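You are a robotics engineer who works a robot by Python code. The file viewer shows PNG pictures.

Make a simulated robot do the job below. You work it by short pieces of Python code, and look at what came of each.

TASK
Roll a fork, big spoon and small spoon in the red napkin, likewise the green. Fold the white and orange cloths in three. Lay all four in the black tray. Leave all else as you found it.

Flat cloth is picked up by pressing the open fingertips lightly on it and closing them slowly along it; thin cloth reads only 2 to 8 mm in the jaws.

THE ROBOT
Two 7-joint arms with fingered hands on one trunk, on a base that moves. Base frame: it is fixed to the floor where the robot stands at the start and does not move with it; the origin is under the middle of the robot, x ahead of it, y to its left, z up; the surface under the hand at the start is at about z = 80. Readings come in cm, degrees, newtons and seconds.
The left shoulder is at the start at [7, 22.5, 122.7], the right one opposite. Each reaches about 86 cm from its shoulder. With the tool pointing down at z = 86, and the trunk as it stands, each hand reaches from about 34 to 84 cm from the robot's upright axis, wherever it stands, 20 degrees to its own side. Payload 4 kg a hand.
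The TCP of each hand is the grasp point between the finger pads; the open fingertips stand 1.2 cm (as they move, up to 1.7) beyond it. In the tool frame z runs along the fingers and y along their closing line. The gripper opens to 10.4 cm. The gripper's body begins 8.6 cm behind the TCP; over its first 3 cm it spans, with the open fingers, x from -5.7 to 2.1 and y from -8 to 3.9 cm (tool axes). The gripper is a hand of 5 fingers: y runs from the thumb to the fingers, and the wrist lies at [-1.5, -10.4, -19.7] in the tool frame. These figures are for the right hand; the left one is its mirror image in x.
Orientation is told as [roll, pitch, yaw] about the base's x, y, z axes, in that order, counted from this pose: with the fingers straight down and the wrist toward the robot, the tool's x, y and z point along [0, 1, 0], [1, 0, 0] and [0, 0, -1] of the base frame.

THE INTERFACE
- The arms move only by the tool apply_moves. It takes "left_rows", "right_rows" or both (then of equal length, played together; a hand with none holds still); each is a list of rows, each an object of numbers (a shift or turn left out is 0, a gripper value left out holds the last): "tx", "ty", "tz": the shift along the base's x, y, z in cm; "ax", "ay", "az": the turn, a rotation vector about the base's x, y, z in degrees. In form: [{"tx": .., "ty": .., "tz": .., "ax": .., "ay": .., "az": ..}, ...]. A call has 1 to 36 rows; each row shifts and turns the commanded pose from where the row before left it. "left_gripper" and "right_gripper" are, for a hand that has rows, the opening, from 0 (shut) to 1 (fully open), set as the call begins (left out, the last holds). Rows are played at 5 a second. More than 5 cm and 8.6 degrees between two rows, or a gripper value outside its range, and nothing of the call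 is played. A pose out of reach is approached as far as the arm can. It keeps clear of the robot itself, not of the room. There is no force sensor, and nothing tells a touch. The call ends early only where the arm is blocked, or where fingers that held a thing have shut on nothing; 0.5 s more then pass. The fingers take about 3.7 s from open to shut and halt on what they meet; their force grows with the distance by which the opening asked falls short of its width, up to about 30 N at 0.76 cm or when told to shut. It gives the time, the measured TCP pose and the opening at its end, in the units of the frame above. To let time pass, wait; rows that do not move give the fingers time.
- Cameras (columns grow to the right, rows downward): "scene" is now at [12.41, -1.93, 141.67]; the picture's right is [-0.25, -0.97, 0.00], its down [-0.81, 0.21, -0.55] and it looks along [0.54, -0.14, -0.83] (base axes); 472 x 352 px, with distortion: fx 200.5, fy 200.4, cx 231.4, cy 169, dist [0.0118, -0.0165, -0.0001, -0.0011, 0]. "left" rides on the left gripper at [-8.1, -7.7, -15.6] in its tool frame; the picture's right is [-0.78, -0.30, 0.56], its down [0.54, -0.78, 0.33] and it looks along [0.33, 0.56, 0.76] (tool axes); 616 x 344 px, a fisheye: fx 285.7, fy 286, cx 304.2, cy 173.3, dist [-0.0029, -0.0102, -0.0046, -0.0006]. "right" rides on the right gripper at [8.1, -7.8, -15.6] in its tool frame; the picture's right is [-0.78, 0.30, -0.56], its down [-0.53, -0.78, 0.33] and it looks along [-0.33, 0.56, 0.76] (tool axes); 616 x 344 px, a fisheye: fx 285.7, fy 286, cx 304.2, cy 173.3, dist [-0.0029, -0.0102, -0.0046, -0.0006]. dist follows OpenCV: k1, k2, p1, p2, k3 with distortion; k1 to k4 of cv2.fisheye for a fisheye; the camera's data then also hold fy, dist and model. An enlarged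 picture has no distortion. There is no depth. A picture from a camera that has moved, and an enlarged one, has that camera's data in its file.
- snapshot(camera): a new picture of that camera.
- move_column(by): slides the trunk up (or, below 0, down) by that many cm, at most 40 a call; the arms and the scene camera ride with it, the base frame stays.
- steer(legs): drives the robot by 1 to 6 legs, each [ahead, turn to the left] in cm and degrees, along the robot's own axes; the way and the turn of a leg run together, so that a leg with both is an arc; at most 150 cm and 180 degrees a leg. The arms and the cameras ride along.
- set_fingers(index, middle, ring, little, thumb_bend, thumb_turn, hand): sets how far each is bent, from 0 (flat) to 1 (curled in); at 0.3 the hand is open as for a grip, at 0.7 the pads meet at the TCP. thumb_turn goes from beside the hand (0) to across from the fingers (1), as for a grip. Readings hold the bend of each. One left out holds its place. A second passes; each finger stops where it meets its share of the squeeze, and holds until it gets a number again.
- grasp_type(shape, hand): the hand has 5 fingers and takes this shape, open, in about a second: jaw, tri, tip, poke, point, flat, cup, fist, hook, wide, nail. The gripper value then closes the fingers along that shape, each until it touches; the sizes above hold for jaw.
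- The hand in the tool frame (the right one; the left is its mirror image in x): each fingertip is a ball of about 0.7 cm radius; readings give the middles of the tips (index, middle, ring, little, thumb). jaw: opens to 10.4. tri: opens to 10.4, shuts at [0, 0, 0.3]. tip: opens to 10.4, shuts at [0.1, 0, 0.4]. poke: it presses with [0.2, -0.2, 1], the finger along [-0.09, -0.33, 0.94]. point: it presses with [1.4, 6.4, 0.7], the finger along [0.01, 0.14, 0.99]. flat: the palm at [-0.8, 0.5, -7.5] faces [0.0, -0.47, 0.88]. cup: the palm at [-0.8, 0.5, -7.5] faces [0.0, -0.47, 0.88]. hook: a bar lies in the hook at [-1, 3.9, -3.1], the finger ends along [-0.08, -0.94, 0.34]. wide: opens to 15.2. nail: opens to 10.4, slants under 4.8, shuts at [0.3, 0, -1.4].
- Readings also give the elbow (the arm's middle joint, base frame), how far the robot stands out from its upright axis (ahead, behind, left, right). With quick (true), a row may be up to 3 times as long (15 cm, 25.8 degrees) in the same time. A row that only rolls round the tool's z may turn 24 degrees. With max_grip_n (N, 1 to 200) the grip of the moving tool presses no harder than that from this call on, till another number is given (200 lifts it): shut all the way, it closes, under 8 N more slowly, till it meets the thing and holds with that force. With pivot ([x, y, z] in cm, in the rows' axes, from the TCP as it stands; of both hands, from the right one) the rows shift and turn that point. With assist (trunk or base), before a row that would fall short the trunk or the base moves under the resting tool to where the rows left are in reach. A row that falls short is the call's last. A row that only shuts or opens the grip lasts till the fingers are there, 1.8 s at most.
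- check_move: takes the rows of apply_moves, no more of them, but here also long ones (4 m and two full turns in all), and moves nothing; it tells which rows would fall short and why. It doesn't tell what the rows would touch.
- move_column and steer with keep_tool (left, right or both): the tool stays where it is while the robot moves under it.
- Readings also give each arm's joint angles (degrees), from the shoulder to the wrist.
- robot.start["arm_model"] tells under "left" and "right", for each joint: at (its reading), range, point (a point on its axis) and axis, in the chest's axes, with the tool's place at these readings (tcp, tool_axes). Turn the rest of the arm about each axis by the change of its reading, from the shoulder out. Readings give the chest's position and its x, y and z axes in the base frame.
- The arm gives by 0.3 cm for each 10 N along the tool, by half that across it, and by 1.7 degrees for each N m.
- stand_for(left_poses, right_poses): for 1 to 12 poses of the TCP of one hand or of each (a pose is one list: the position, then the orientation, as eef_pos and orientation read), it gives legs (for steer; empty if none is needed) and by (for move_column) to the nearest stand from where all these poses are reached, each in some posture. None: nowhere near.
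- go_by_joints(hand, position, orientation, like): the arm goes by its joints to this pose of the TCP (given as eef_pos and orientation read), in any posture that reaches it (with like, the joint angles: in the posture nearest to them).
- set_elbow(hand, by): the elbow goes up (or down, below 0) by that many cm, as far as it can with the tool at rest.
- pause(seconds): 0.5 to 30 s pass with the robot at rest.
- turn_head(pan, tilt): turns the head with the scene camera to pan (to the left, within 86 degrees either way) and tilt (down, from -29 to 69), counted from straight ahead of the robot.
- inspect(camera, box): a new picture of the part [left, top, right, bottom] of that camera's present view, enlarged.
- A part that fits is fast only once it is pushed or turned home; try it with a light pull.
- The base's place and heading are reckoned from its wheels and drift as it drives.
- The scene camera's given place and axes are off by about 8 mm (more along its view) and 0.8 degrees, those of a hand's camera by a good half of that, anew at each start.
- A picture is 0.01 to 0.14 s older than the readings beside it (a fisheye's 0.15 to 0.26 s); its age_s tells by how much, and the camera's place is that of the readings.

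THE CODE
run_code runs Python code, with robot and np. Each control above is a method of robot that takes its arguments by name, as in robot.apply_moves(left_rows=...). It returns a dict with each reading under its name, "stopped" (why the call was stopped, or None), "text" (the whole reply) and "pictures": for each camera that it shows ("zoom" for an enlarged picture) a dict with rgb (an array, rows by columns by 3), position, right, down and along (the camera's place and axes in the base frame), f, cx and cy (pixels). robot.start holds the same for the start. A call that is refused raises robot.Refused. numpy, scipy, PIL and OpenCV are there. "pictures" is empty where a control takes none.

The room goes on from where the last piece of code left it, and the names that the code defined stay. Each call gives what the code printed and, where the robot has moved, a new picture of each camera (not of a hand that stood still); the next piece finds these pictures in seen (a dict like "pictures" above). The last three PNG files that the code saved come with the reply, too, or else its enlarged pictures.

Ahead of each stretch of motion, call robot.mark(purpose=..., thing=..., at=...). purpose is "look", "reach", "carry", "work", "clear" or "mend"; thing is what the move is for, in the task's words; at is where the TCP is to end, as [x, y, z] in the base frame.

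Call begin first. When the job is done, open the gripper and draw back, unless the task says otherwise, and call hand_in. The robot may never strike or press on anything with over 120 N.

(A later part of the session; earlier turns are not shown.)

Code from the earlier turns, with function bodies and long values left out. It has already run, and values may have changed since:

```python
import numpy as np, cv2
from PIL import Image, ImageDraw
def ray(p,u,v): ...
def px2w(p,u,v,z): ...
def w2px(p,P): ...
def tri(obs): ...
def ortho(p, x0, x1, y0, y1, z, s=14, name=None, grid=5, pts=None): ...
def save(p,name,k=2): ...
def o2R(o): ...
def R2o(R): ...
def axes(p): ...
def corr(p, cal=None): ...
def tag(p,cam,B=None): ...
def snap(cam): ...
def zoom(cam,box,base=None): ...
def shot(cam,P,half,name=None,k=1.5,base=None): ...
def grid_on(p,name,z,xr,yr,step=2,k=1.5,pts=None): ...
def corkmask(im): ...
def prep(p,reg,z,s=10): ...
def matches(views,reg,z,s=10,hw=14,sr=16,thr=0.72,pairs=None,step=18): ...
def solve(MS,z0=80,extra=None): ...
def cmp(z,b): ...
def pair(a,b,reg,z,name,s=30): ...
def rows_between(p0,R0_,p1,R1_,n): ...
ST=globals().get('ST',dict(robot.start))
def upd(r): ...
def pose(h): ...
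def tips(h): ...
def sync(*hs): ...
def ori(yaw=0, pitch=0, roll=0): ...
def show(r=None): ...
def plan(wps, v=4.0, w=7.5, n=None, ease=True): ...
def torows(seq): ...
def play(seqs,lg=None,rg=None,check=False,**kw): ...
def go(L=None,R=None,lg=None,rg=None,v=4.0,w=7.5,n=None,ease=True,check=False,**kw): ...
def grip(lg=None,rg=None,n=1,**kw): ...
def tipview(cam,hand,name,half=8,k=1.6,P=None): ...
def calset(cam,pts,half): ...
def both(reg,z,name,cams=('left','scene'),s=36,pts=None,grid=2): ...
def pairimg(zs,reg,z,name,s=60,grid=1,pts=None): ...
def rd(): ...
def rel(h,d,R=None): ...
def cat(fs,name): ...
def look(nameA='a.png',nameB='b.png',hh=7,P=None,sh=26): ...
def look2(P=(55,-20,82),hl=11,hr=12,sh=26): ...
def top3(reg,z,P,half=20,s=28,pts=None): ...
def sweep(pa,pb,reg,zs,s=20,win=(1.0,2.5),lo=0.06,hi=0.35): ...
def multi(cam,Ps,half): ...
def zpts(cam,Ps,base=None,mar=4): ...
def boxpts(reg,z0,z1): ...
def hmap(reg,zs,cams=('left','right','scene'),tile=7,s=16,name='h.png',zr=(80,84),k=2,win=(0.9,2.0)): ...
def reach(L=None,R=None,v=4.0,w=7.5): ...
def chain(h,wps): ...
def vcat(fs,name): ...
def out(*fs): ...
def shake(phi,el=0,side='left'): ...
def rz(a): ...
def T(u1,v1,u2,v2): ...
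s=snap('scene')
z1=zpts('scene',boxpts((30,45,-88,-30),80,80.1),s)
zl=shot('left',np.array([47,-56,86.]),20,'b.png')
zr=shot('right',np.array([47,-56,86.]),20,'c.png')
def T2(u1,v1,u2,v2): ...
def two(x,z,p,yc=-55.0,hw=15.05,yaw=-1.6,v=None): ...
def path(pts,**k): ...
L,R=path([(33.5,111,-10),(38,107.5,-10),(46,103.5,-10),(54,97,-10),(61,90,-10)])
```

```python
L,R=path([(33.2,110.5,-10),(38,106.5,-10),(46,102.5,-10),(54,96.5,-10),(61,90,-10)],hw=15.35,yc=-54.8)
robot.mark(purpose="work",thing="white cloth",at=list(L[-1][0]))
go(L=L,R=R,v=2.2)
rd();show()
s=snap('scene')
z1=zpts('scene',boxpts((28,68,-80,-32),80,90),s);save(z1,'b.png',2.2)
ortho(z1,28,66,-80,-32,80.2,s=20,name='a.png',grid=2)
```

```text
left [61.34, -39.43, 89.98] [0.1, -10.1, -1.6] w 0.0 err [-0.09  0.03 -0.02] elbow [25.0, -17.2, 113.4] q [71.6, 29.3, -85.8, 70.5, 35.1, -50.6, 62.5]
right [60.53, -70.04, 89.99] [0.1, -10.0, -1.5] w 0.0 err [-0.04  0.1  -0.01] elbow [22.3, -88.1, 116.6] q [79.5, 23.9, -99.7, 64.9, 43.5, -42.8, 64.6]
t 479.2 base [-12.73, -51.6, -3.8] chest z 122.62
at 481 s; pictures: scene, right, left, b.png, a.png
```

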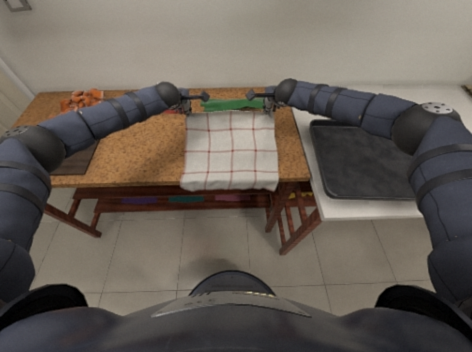

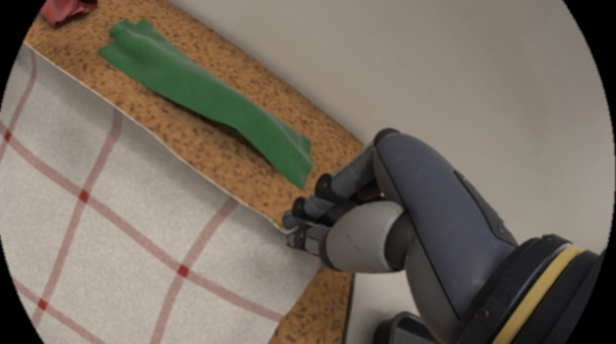

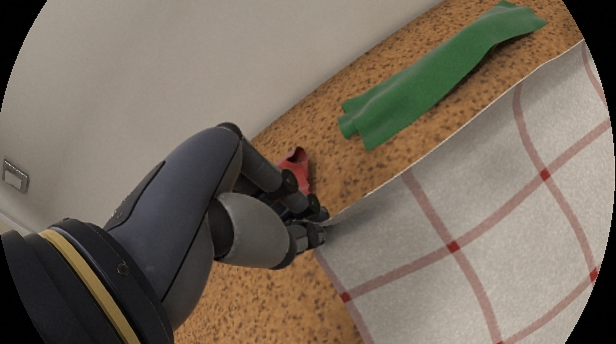

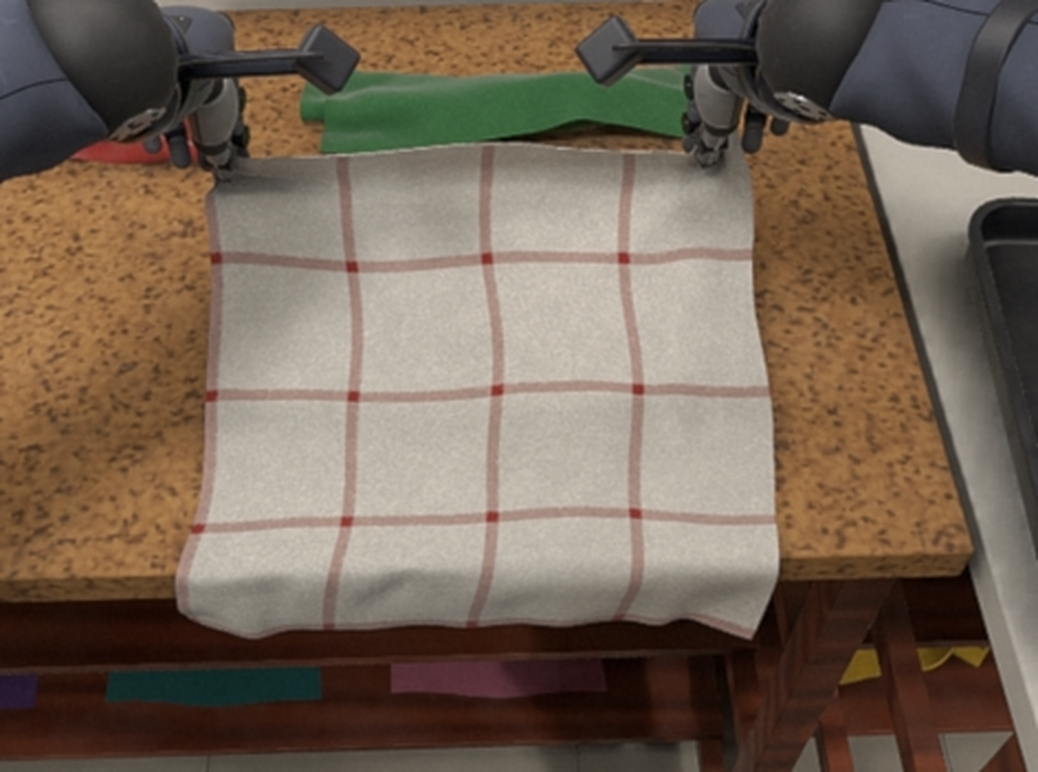

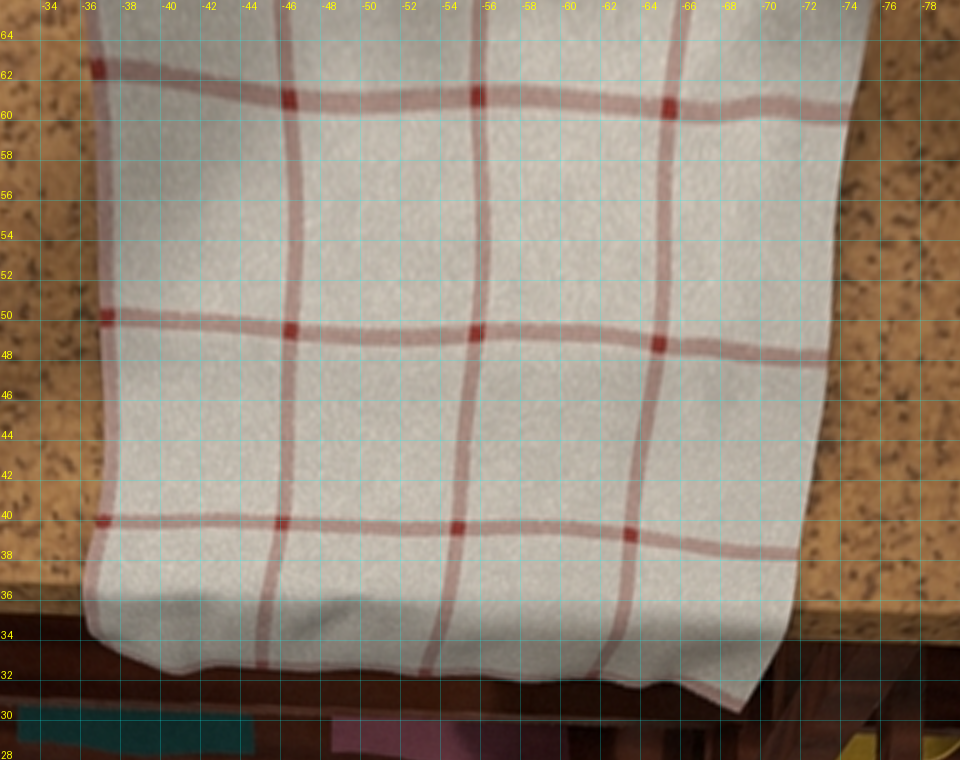

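```python
L,R=path([(63.8,89.8,-12),(62.3,90.3,-20),(58,90,-34),(53,87.5,-45),(48.6,83.0,-50)],hw=15.35,yc=-54.8)
if reach(L=L,R=R,v=1.6):
    robot.mark(purpose="work",thing="white cloth",at=list(L[-1][0]))
    go(L=L,R=R,v=1.6,w=6)
    rd();show()
    s=snap('scene')
    z1=zpts('scene',boxpts((28,62,-80,-32),80,84),s);save(z1,'b.png',2.2)
    ortho(z1,28,66,-80,-32,80.4,s=20,name='a.png',grid=2)
    a=shot('left',pose('left')[0]+[2,-3,0],9);b=shot('right',pose('right')[0]+[2,3,0],9);cat([Image.fromarray(a['rgb']),Image.fromarray(b['rgb'])],'c.png')
```

```text
14 rows ok
left [48.97, -39.52, 82.97] [-0.5, -49.9, -1.3] w 0.0 err [-0.06 -0.06 -0.03] elbow [15.0, -12.5, 101.7] q [40.7, 37.2, -87.5, 91.6, -50.2, -66.1, 115.7]
right [48.11, -70.12, 82.99] [-0.1, -49.9, -1.4] w 0.0 err [-0.06  0.02 -0.01] elbow [12.4, -93.6, 104.0] q [48.9, 35.9, -97.8, 89.1, -48.1, -65.4, 121.0]
t 484.2 base [-12.73, -51.6, -3.8] chest z 122.5
at 484 s; pictures: scene, right, left, b.png, a.png, c.png
```

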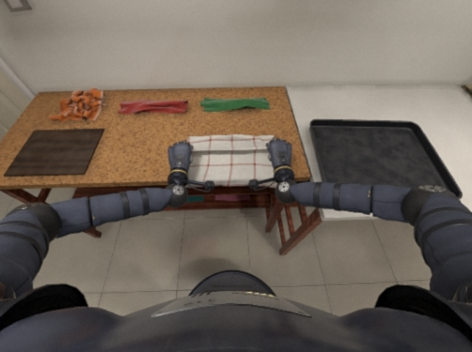

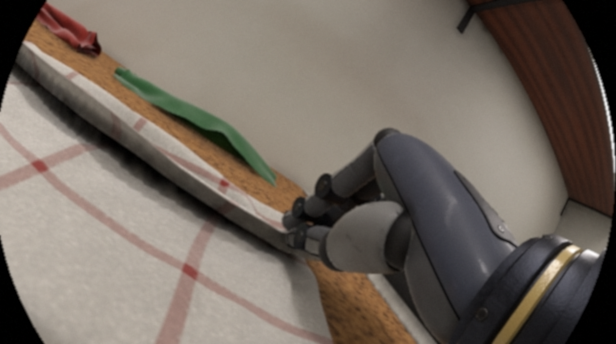

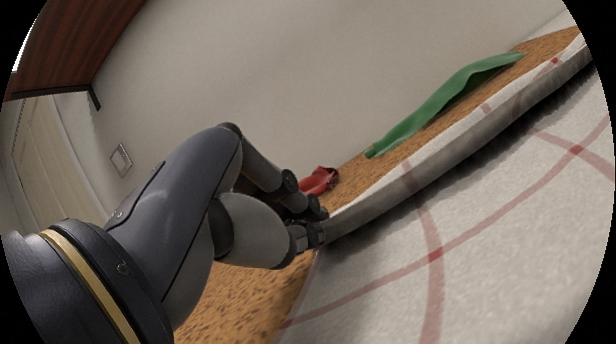

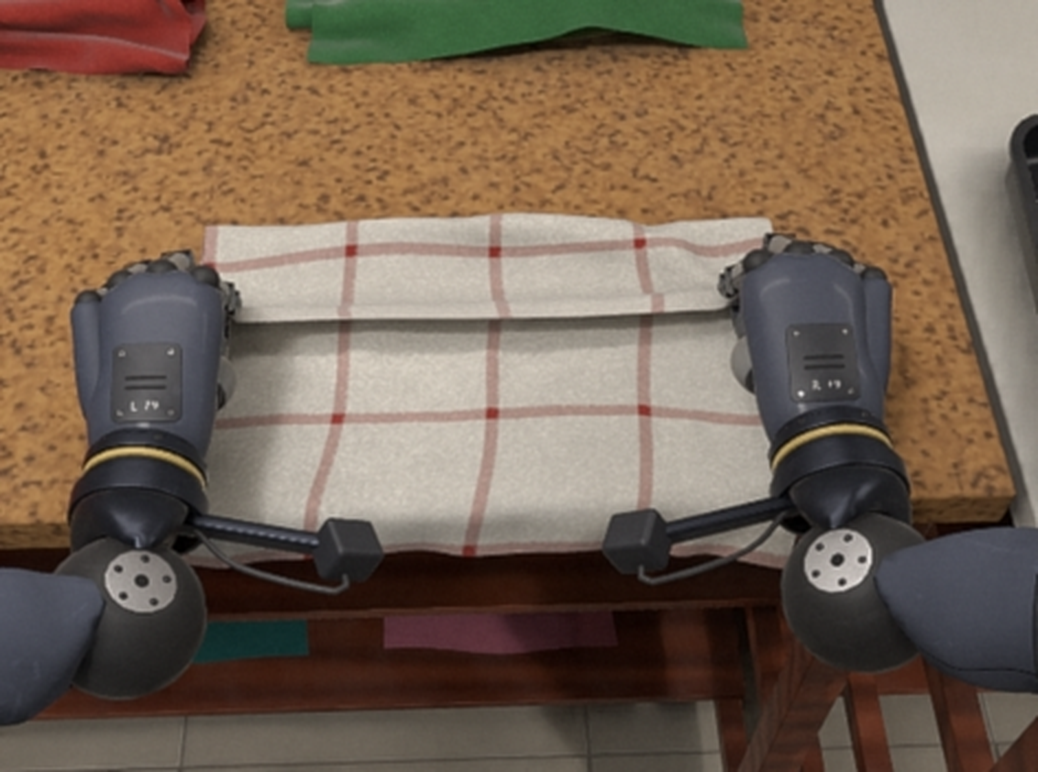

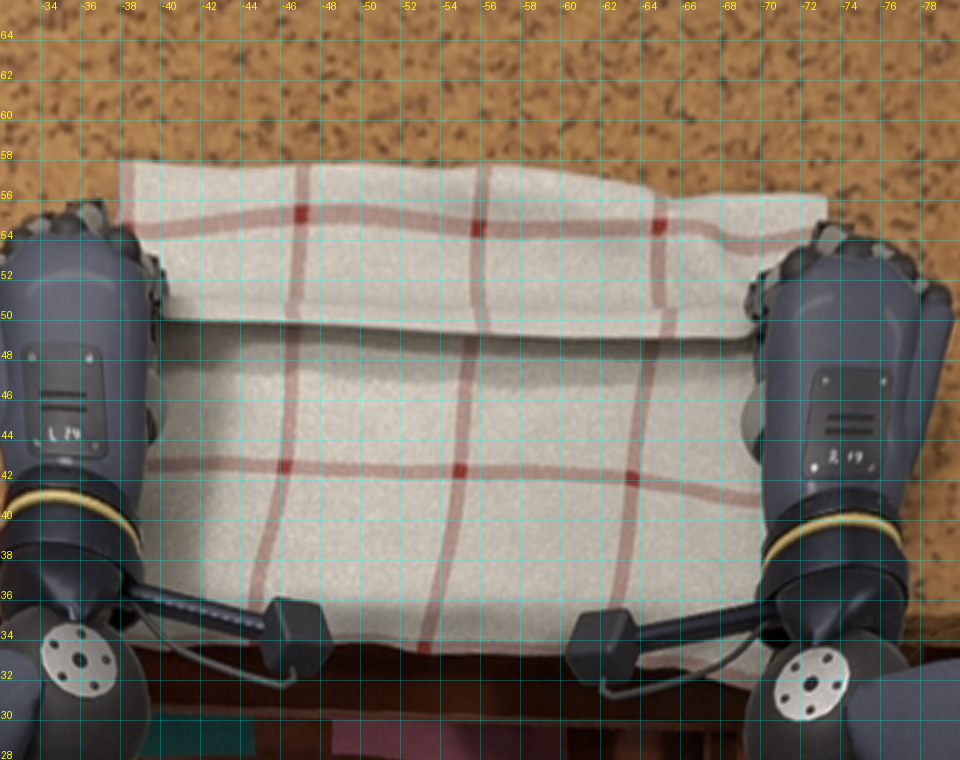

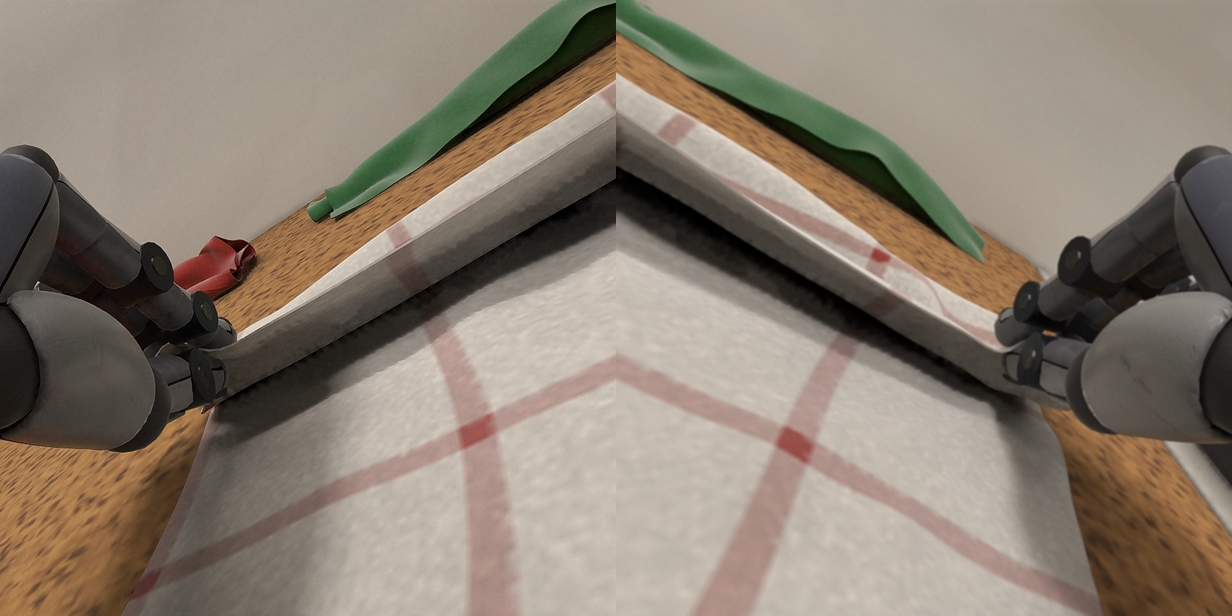

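```python
L,R=path([(45.0,83.6,-50),(46,88,-35),(55.5,86.5,0)],hw=15.35,yc=-54.8)
L2,R2=path([(55.5,86.5,5)],hw=13.5,yc=-55.6)
L[-1]=L2[0];R[-1]=R2[0]
if reach(L=L,R=R,v=2.2):
    robot.mark(purpose="clear",thing="white cloth",at=list(L[0][0]))
    l0,r0=path([(48.5,83.3,-50)],hw=15.35,yc=-54.8)
    go(L=l0,R=r0,lg=0.18,rg=0.18,n=3)
    print(ST['left_opening'] if 'left_opening' in ST else [k for k in ST])
    go(L=L,R=R,v=2.2,w=7.5)
    rd();show()
    s=snap('scene')
    z1=zpts('scene',boxpts((28,62,-80,-32),80,84),s);save(z1,'b.png',2.2)
    ortho(z1,28,66,-80,-32,80.4,s=20,name='a.png',grid=2)
    a=shot('left',pose('left')[0]+[-2,-2,-4],10);b=shot('right',pose('right')[0]+[-2,2,-4],10);cat([Image.fromarray(a['rgb']),Image.fromarray(b['rgb'])],'c.png')
```

```text
11 rows ok
['stopped', 'text', 't', 'left_eef_pos', 'left_orientation', 'left_gripper_width', 'left_shape', 'left_bend', 'left_fingertips', 'left_joint angles', 'left_elbow', 'right_eef_pos', 'right_orientation', 'right_gripper_width', 'right_shape', 'right_bend', 'right_fingertips', 'right_joint angles', 'right_elbow', 'trunk travel left (down, up)', 'robot x, y, heading', 'stands out', 'chest position', 'chest axes', 'head pan, tilt', 'pictures', 'arm_model', "left joints allow a turn about the tool's z of", "right joints allow a turn about the tool's z of", 'taken', 'left hand out of reach, approached as far as the arm can', 'stopped in row 6 (left hand)']
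left [55.77, -42.11, 86.55] [-0.3, 5.2, -1.7] w 1.94 err [-0.11 -0.    0.05] elbow [24.9, -19.0, 111.1] q [67.3, 25.7, -78.8, 69.9, 45.8, -62.6, 52.8]
right [55.09, -69.07, 86.55] [0.0, 5.2, -1.8] w 1.96 err [-0.03  0.02  0.05] elbow [22.1, -87.9, 115.0] q [76.3, 23.5, -94.6, 65.5, 56.9, -53.6, 52.6]
t 487.9 base [-12.73, -51.6, -3.8] chest z 122.51
at 488 s; pictures: scene, right, left, b.png, a.png, c.png
```

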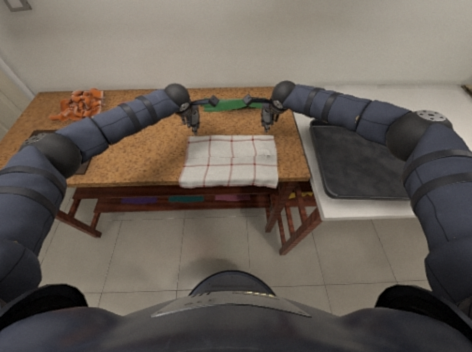

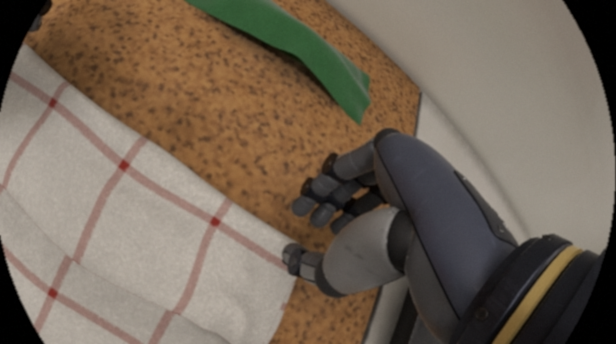

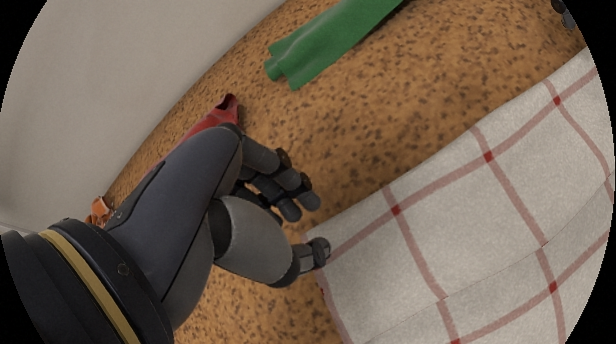

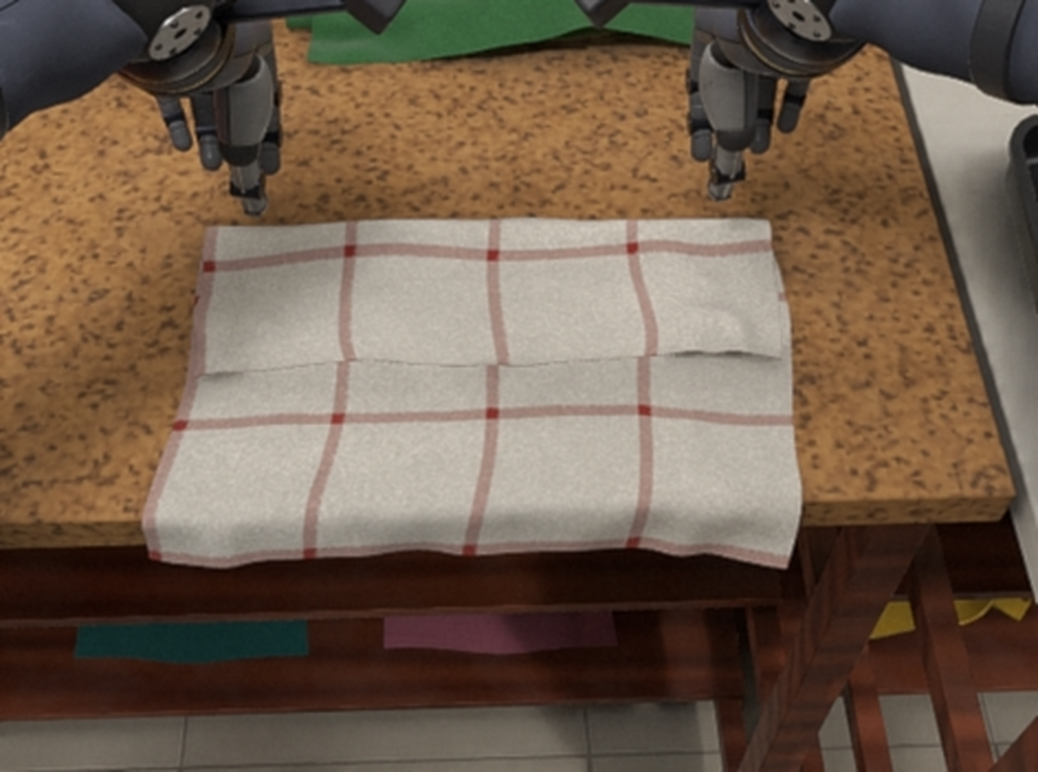

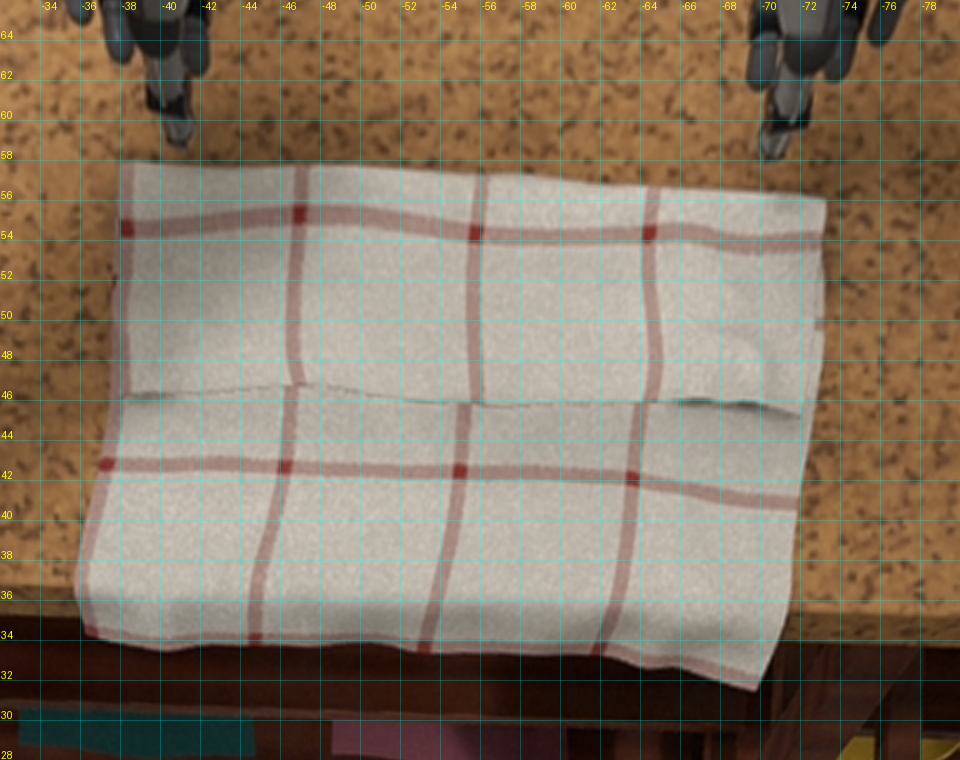

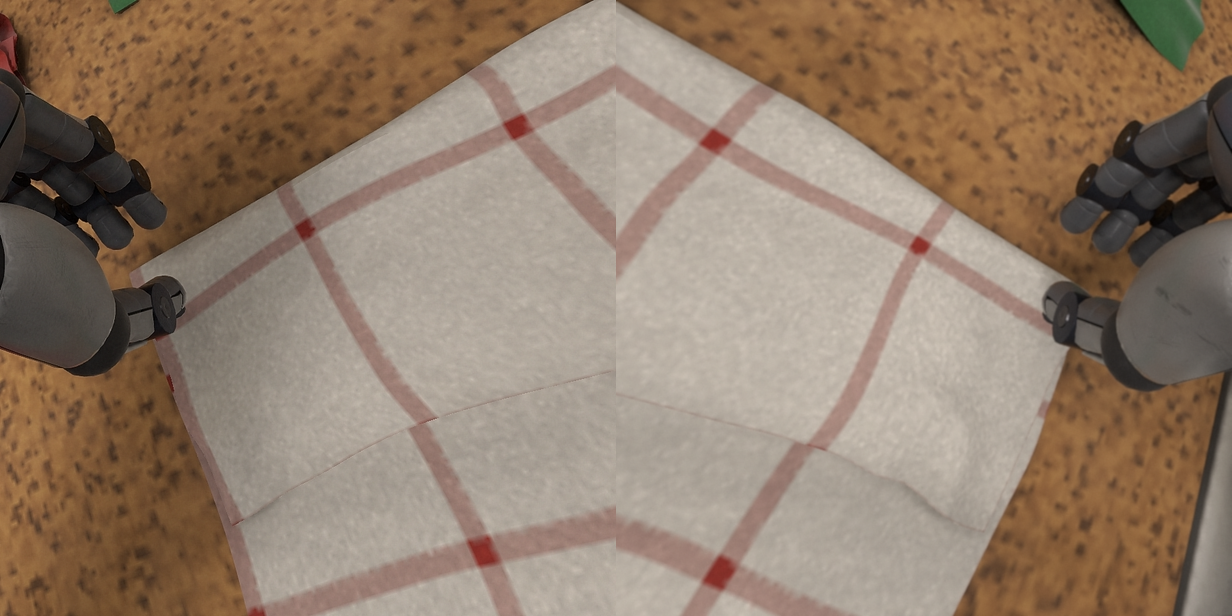

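```python
print('c',tri([(a,517,126),(b,99,139)]),tri([(a,517,126),(b,99,139),(z1,492/2.2,255/2.2)]))
print('l',tri([(a,305,229),(z1,350/2.2,250/2.2)]))
print('r',tri([(b,303,245),(z1,632/2.2,247/2.2)]))
print('edge c',tri([(a,483,550),(z1,338/2.2,418/2.2)]),tri([(b,103,572),(z1,644/2.2,410/2.2)]))
for z in (80.6,81.0): print(z,[px2w(a,u,v,z).round(2) for u,v in [(131,273),(283,187),(480,68)]],[px2w(b,u,v,z).round(2) for u,v in [(148,88),(330,205),(450,282)]])
print(tips('left'),tips('right'))
za=zpts('left',boxpts((50,60,-48,-35),80,82));zb=zpts('right',boxpts((50,60,-76,-63),80,82))
ortho(za,50,60,-48,-35,80.8,s=36,name='a1.png',grid=1);ortho(zb,50,60,-76,-63,80.8,s=36,name='a2.png',grid=1);cat(['a1.png','a2.png'],'a.png');out('a.png')
```

```text
c (array([ 54.26373751, -55.76239092,  80.50475812]), array([0.04, 0.04])) (array([ 54.27867365, -55.77414081,  80.38982729]), array([0.03, 0.06, 0.03]))
l (array([ 54.88766964, -47.00675272,  80.81412512]), array([0.08, 0.08]))
r (array([ 54.09577112, -64.42587786,  80.63186942]), array([0.01, 0.01]))
edge c (array([ 42.79101054, -46.21980245,  80.16365424]), array([0.06, 0.06])) (array([ 42.06823787, -63.65368983,  80.30382413]), array([0.01, 0.01]))
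80.6 [array([ 57.62, -38.04,  80.6 ]), array([ 57.14, -47.08,  80.6 ]), array([ 56.92, -56.26,  80.6 ])] [array([ 56.96, -55.97,  80.6 ]), array([ 56.25, -64.67,  80.6 ]), array([ 55.67, -71.81,  80.6 ])]
81.0 [array([ 57.47, -38.25,  81.  ]), array([ 56.99, -47.13,  81.  ]), array([ 56.79, -56.15,  81.  ])] [array([ 56.82, -56.05,  81.  ]), array([ 56.12, -64.59,  81.  ]), array([ 55.56, -71.6 ,  81.  ])]
[[ 57.37501894 -42.85065412  85.88348242]
 [ 57.44873135 -41.07140149  86.00275764]
 [ 57.50272113 -39.44078938  86.28487331]
 [ 57.76973283 -37.93152207  87.51186839]
 [ 54.03942321 -42.09965002  86.51688117]] [[ 56.71229211 -68.52068637  85.97222595]
 [ 56.68194275 -70.1205225   85.9704133 ]
 [ 56.68036285 -71.90135161  86.34703672]
 [ 56.95858225 -73.37081578  87.59277706]
 [ 53.31183786 -69.014119    86.42070687]]
at 488 s; pictures: a2.png, a.png, o0.png
```

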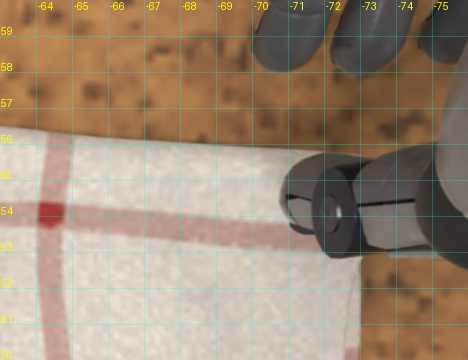

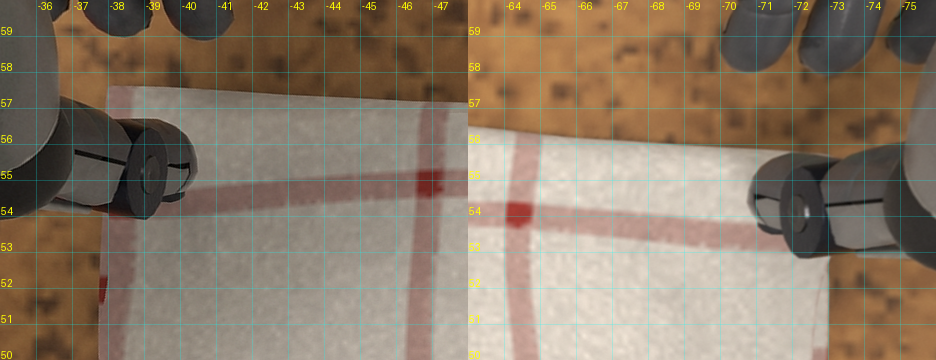

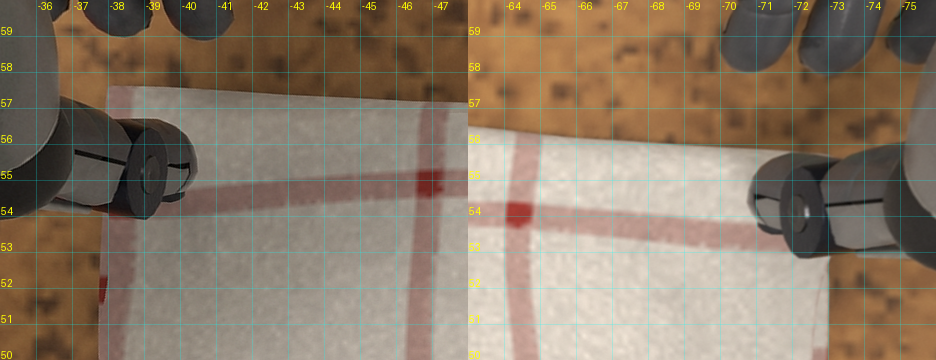

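```python
Ro=ori(-3.2,1.5)
Lg=np.array([55.4,-42.2,81.05]);Rg=np.array([53.85,-68.6,81.05])
robot.mark(purpose="reach",thing="white cloth",at=list(Lg))
go(L=[(Lg+[0,0,2.0],Ro),(Lg,Ro,0.7)],R=[(Rg+[0,0,2.0],Ro),(Rg,Ro,0.7)],lg=0.35,rg=0.35,v=1.5)
show();print(tips('left').round(2),tips('right').round(2))
a=shot('left',pose('left')[0],7);b=shot('right',pose('right')[0],7);cat([Image.fromarray(a['rgb']),Image.fromarray(b['rgb'])],'a.png')
d=rz(-3.2)@np.array([-1.7,0,0])
go(L=[(Lg+d,Ro)],R=[(Rg+d,Ro)],lg=0,rg=0,n=9,ease=False,max_grip_n=7)
print(ST['left_gripper_width'],ST['right_gripper_width'])
grip(lg=0,rg=0,max_grip_n=14)
rd();show();print(ST['left_fingertips'],ST['right_fingertips'])
a=shot('left',pose('left')[0],7);b=shot('right',pose('right')[0],7);cat([Image.fromarray(a['rgb']),Image.fromarray(b['rgb'])],'c.png')
z1=zpts('scene',boxpts((28,62,-80,-32),80,84));save(z1,'b.png',2.2)
```

```text
left [55.39, -42.18, 81.24] [-0.3, 1.4, -3.0] w 3.67 err [-0.01  0.02  0.19] elbow [23.8, -19.1, 108.6] q [62.3, 25.3, -81.5, 68.3, 38.1, -54.2, 57.2]
right [53.82, -68.62, 81.28] [-0.1, 1.4, -3.3] w 3.71 err [-0.03 -0.02  0.23] elbow [21.1, -87.7, 111.9] q [70.3, 23.4, -95.9, 66.9, 44.6, -49.3, 63.3]
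t 489.6 base [-12.73, -51.6, -3.8] chest z 122.61
[[ 57.86 -42.96  80.83]
 [ 58.05 -41.24  80.81]
 [ 58.22 -39.67  81.22]
 [ 58.42 -38.16  82.33]
 [ 52.7  -42.02  81.03]] [[ 56.44 -68.08  80.8 ]
 [ 56.25 -69.89  80.77]
 [ 56.22 -71.51  81.22]
 [ 56.36 -73.01  82.42]
 [ 51.2  -68.47  81.07]]
0.0 0.0
left [53.67, -42.25, 81.34] [-0.4, 1.3, -3.1] w 0.0 err [-0.03 -0.14  0.29] elbow [23.2, -17.9, 108.3] q [61.3, 27.6, -81.4, 73.7, 36.2, -56.2, 59.9]
right [52.16, -68.53, 81.38] [-0.2, 1.4, -3.2] w 0.0 err [ 0.01 -0.02  0.33] elbow [20.7, -88.9, 112.3] q [70.8, 25.7, -97.4, 72.3, 42.7, -50.9, 67.1]
t 492.9 base [-12.73, -51.6, -3.8] chest z 122.54
[[-0.38, 0.39, 0.48], [1.18, 0.35, 0.5], [2.66, 0.01, 0.15], [4.24, 0.21, -1.2], [0.15, -0.85, 0.35]] [[0.6, 0.89, 0.39], [-0.9, 0.28, 0.58], [-2.75, 0.05, -0.03], [-4.21, 0.1, -1.28], [0.22, -0.39, 0.25]]
at 493 s; pictures: scene, right, left, a.png, c.png, b.png
```

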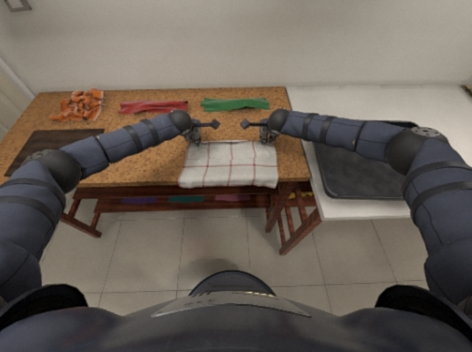

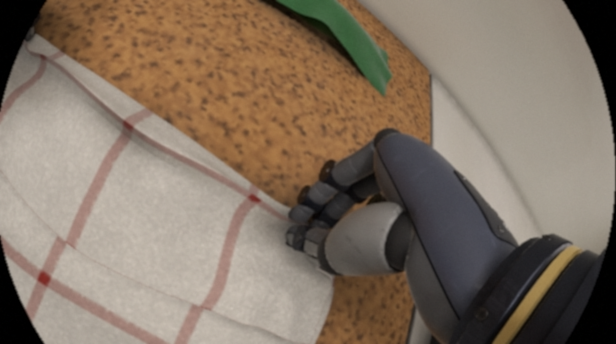

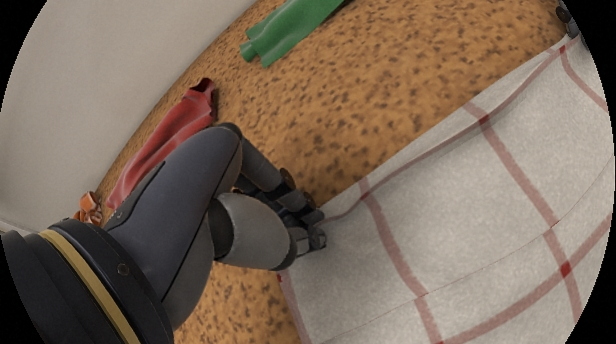

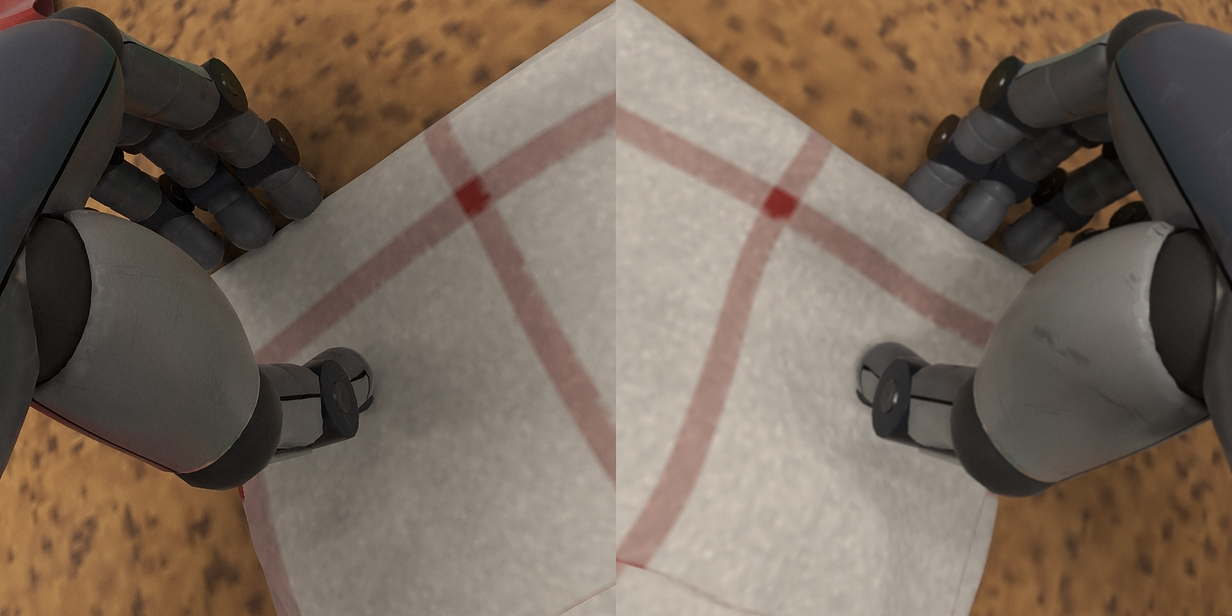

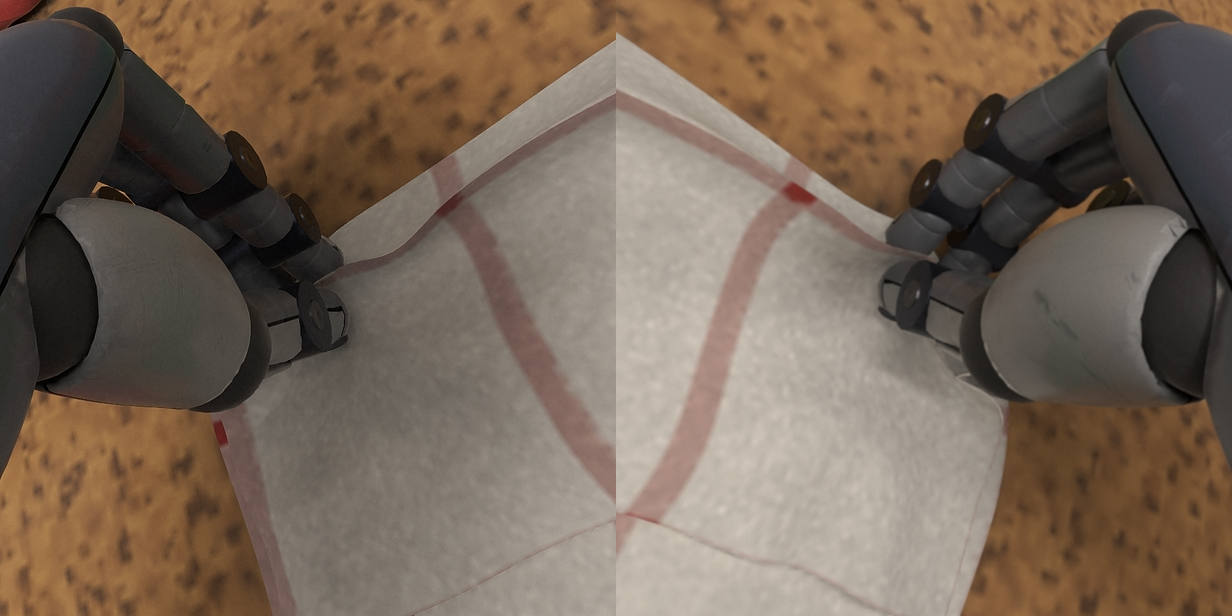

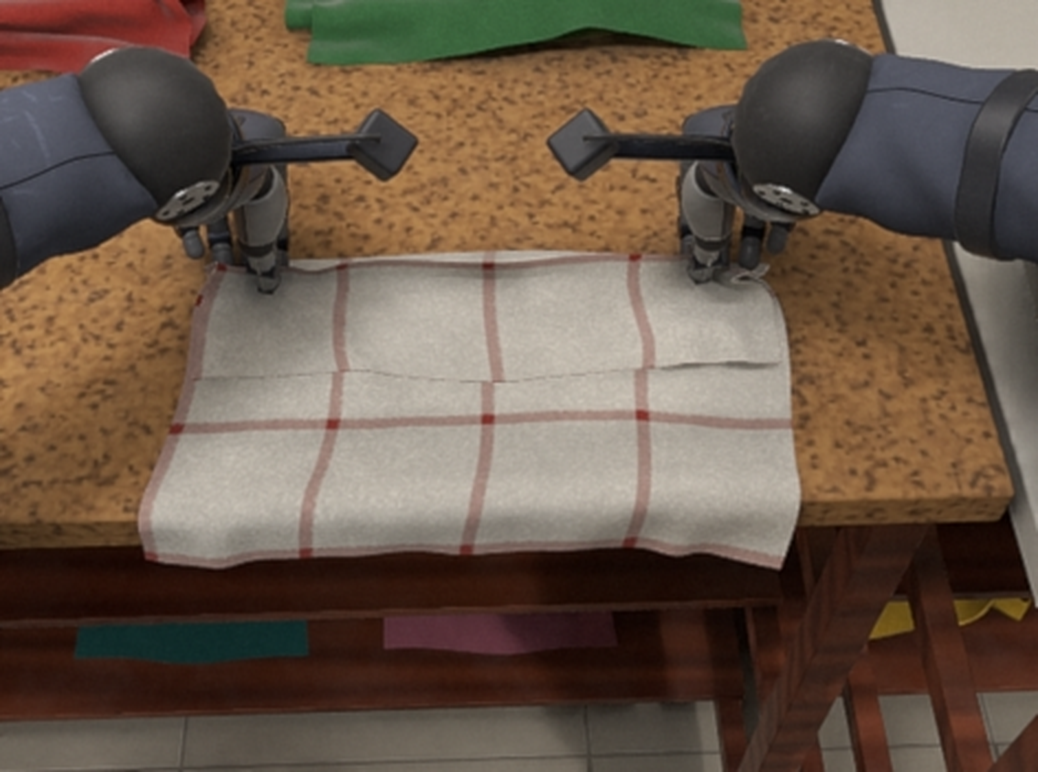

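```python
def pathw(pts,yc=-55.4,hw=13.2,yaw=-3.2): return path(pts,yc=yc,hw=hw,yaw=yaw)
L,R=pathw([(52.3,83.8,-3),(49.8,86.8,-14),(45,88.6,-28)])
L2,R2=pathw([(40.3,86.8,-40),(37.3,82.8,-50)],yc=-54.7)
L+=L2;R+=R2
if reach(L=L,R=R,v=1.4):
    robot.mark(purpose="work",thing="white cloth",at=list(L[-1][0]))
    go(L=L,R=R,v=1.4,w=6)
    rd();show();print(ST['left_fingertips'],ST['right_fingertips'])
    z1=zpts('scene',boxpts((28,56,-80,-32),80,84));save(z1,'b.png',2.2)
    ortho(z1,28,56,-80,-32,80.6,s=20,name='a.png',grid=2)
    a=shot('left',pose('left')[0]+[2,-3,0],9);b=shot('right',pose('right')[0]+[2,3,0],9);cat([Image.fromarray(a['rgb']),Image.fromarray(b['rgb'])],'c.png')
```

```text
17 rows ok
left [37.98, -41.53, 82.79] [0.1, -50.1, -3.4] w 0.0 err [-0.06 -0.01 -0.01] elbow [11.7, -10.9, 100.3] q [33.7, 40.2, -93.4, 106.3, -57.0, -79.2, 111.3]
right [36.51, -67.81, 82.76] [-0.2, -50.2, -3.0] w 0.0 err [-0.05  0.07 -0.04] elbow [10.4, -94.6, 103.0] q [45.4, 38.1, -108.0, 105.8, -51.3, -85.7, 117.0]
t 496.9 base [-12.73, -51.6, -3.8] chest z 122.47
[[-0.51, 0.46, 0.49], [1.18, 0.35, 0.5], [2.66, 0.01, 0.15], [4.24, 0.21, -1.2], [0.15, -0.85, 0.35]] [[0.61, 0.85, 0.34], [-0.99, 0.21, 0.49], [-2.75, 0.05, -0.03], [-4.21, 0.1, -1.28], [0.22, -0.39, 0.25]]
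at 497 s; pictures: scene, right, left, b.png, a.png, c.png
```

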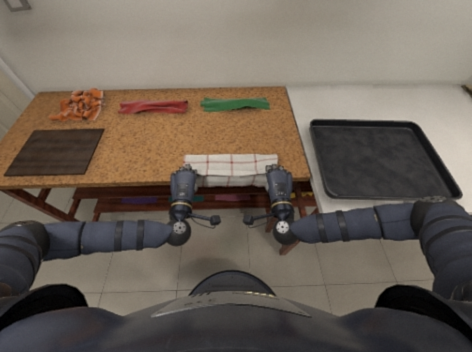

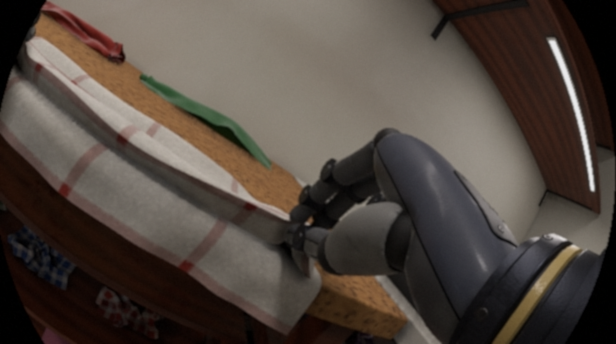

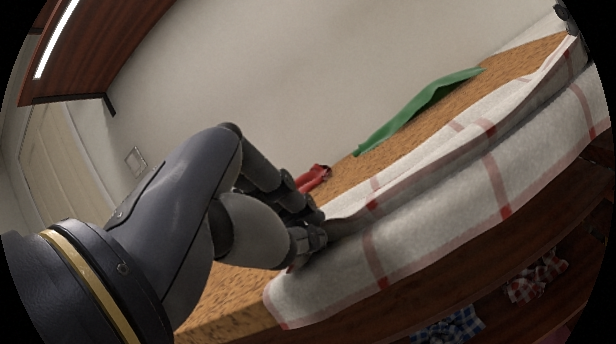

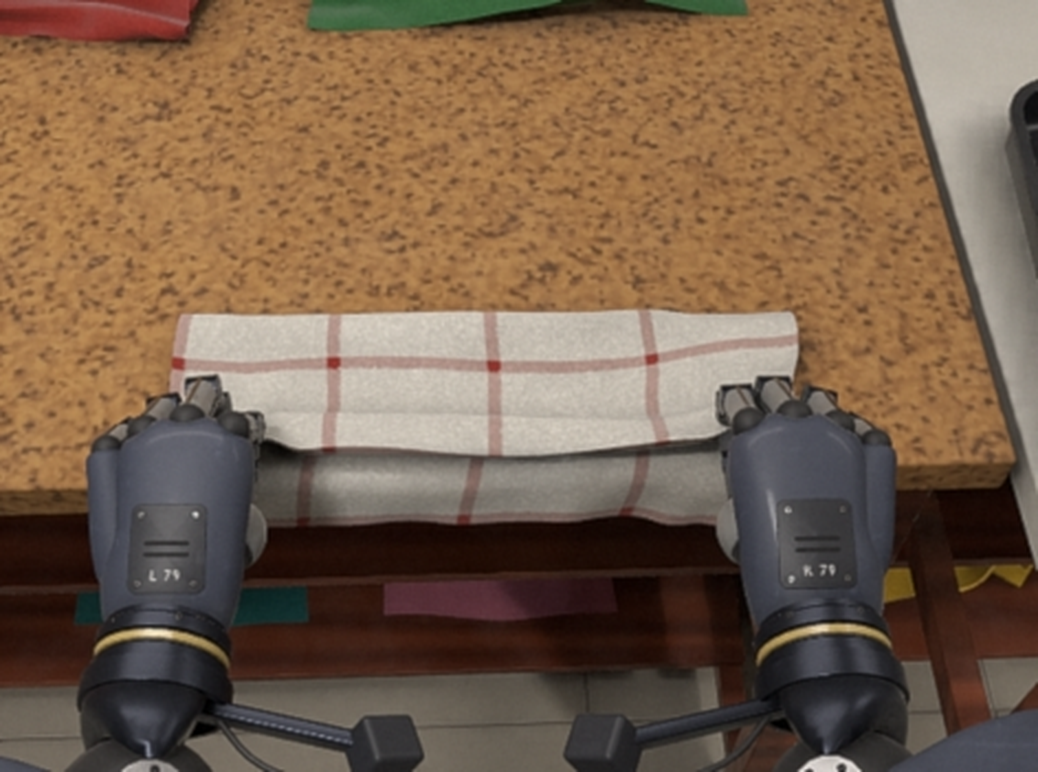

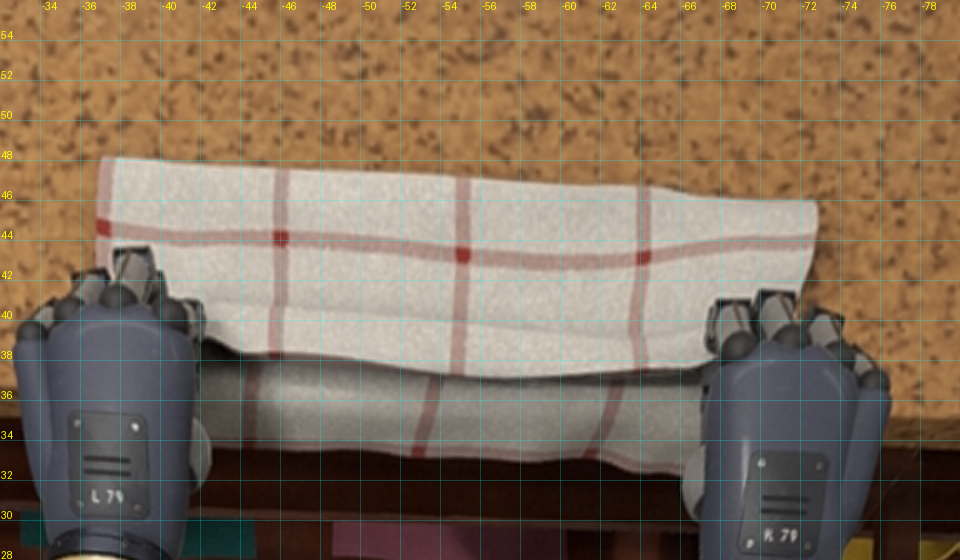

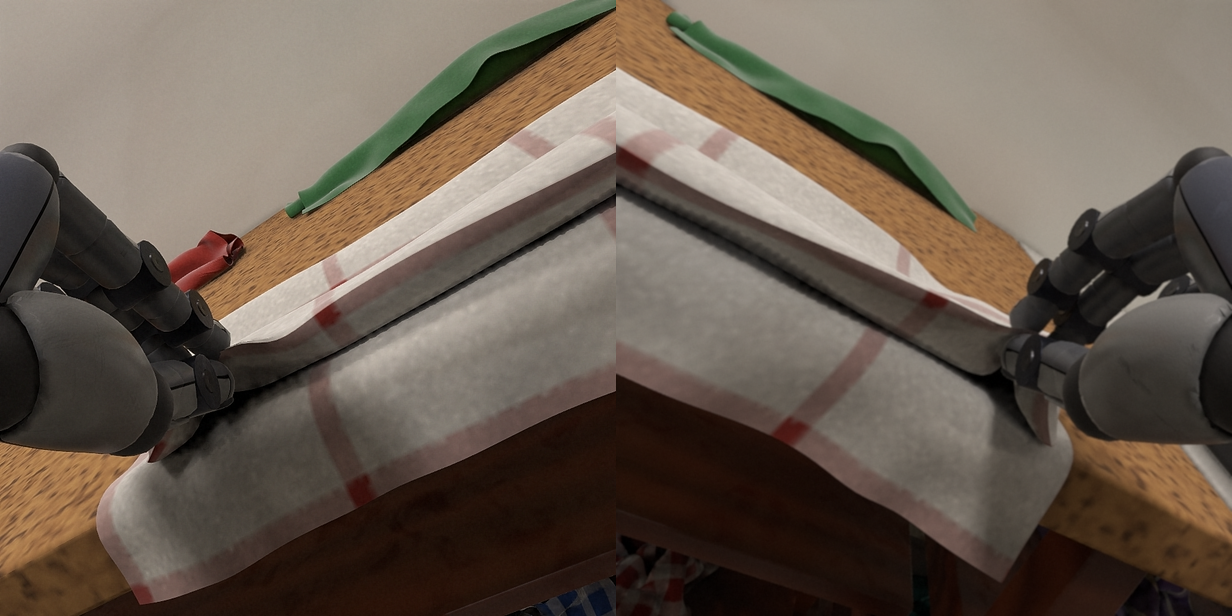

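```python
L,R=pathw([(40.3,86.6,-40),(45,88.3,-27)],yc=-54.9)
L2,R2=pathw([(50.3,87.0,-12),(53.0,84.6,-3),(53.0,81.75,1.5)])
L+=L2;R+=R2
if reach(L=L,R=R,v=1.5):
    robot.mark(purpose="mend",thing="white cloth",at=list(L[-1][0]))
    go(L=L,R=R,v=1.5,w=6)
    rd()
    a=shot('left',pose('left')[0],8);b=shot('right',pose('right')[0],8);cat([Image.fromarray(a['rgb']),Image.fromarray(b['rgb'])],'c.png')
    z1=zpts('scene',boxpts((28,62,-80,-32),80,84));save(z1,'b.png',2.2)
    ortho(z1,28,62,-80,-32,80.4,s=20,name='a.png',grid=2);show()
```

```text
16 rows ok
left [53.61, -42.25, 81.83] [-0.2, 1.4, -3.2] w 0.0 err [-0.13 -0.03  0.08] elbow [23.4, -17.8, 108.7] q [62.1, 27.7, -82.0, 74.3, 36.7, -56.7, 60.1]
right [52.3, -68.52, 82.1] [-0.2, 1.1, -3.3] w 0.0 err [0.04 0.06 0.35] elbow [20.6, -89.1, 112.3] q [70.7, 26.0, -96.1, 72.9, 42.5, -51.8, 66.5]
t 500.6 base [-12.73, -51.6, -3.8] chest z 122.61
at 501 s; pictures: scene, right, left, c.png, b.png, a.png
```

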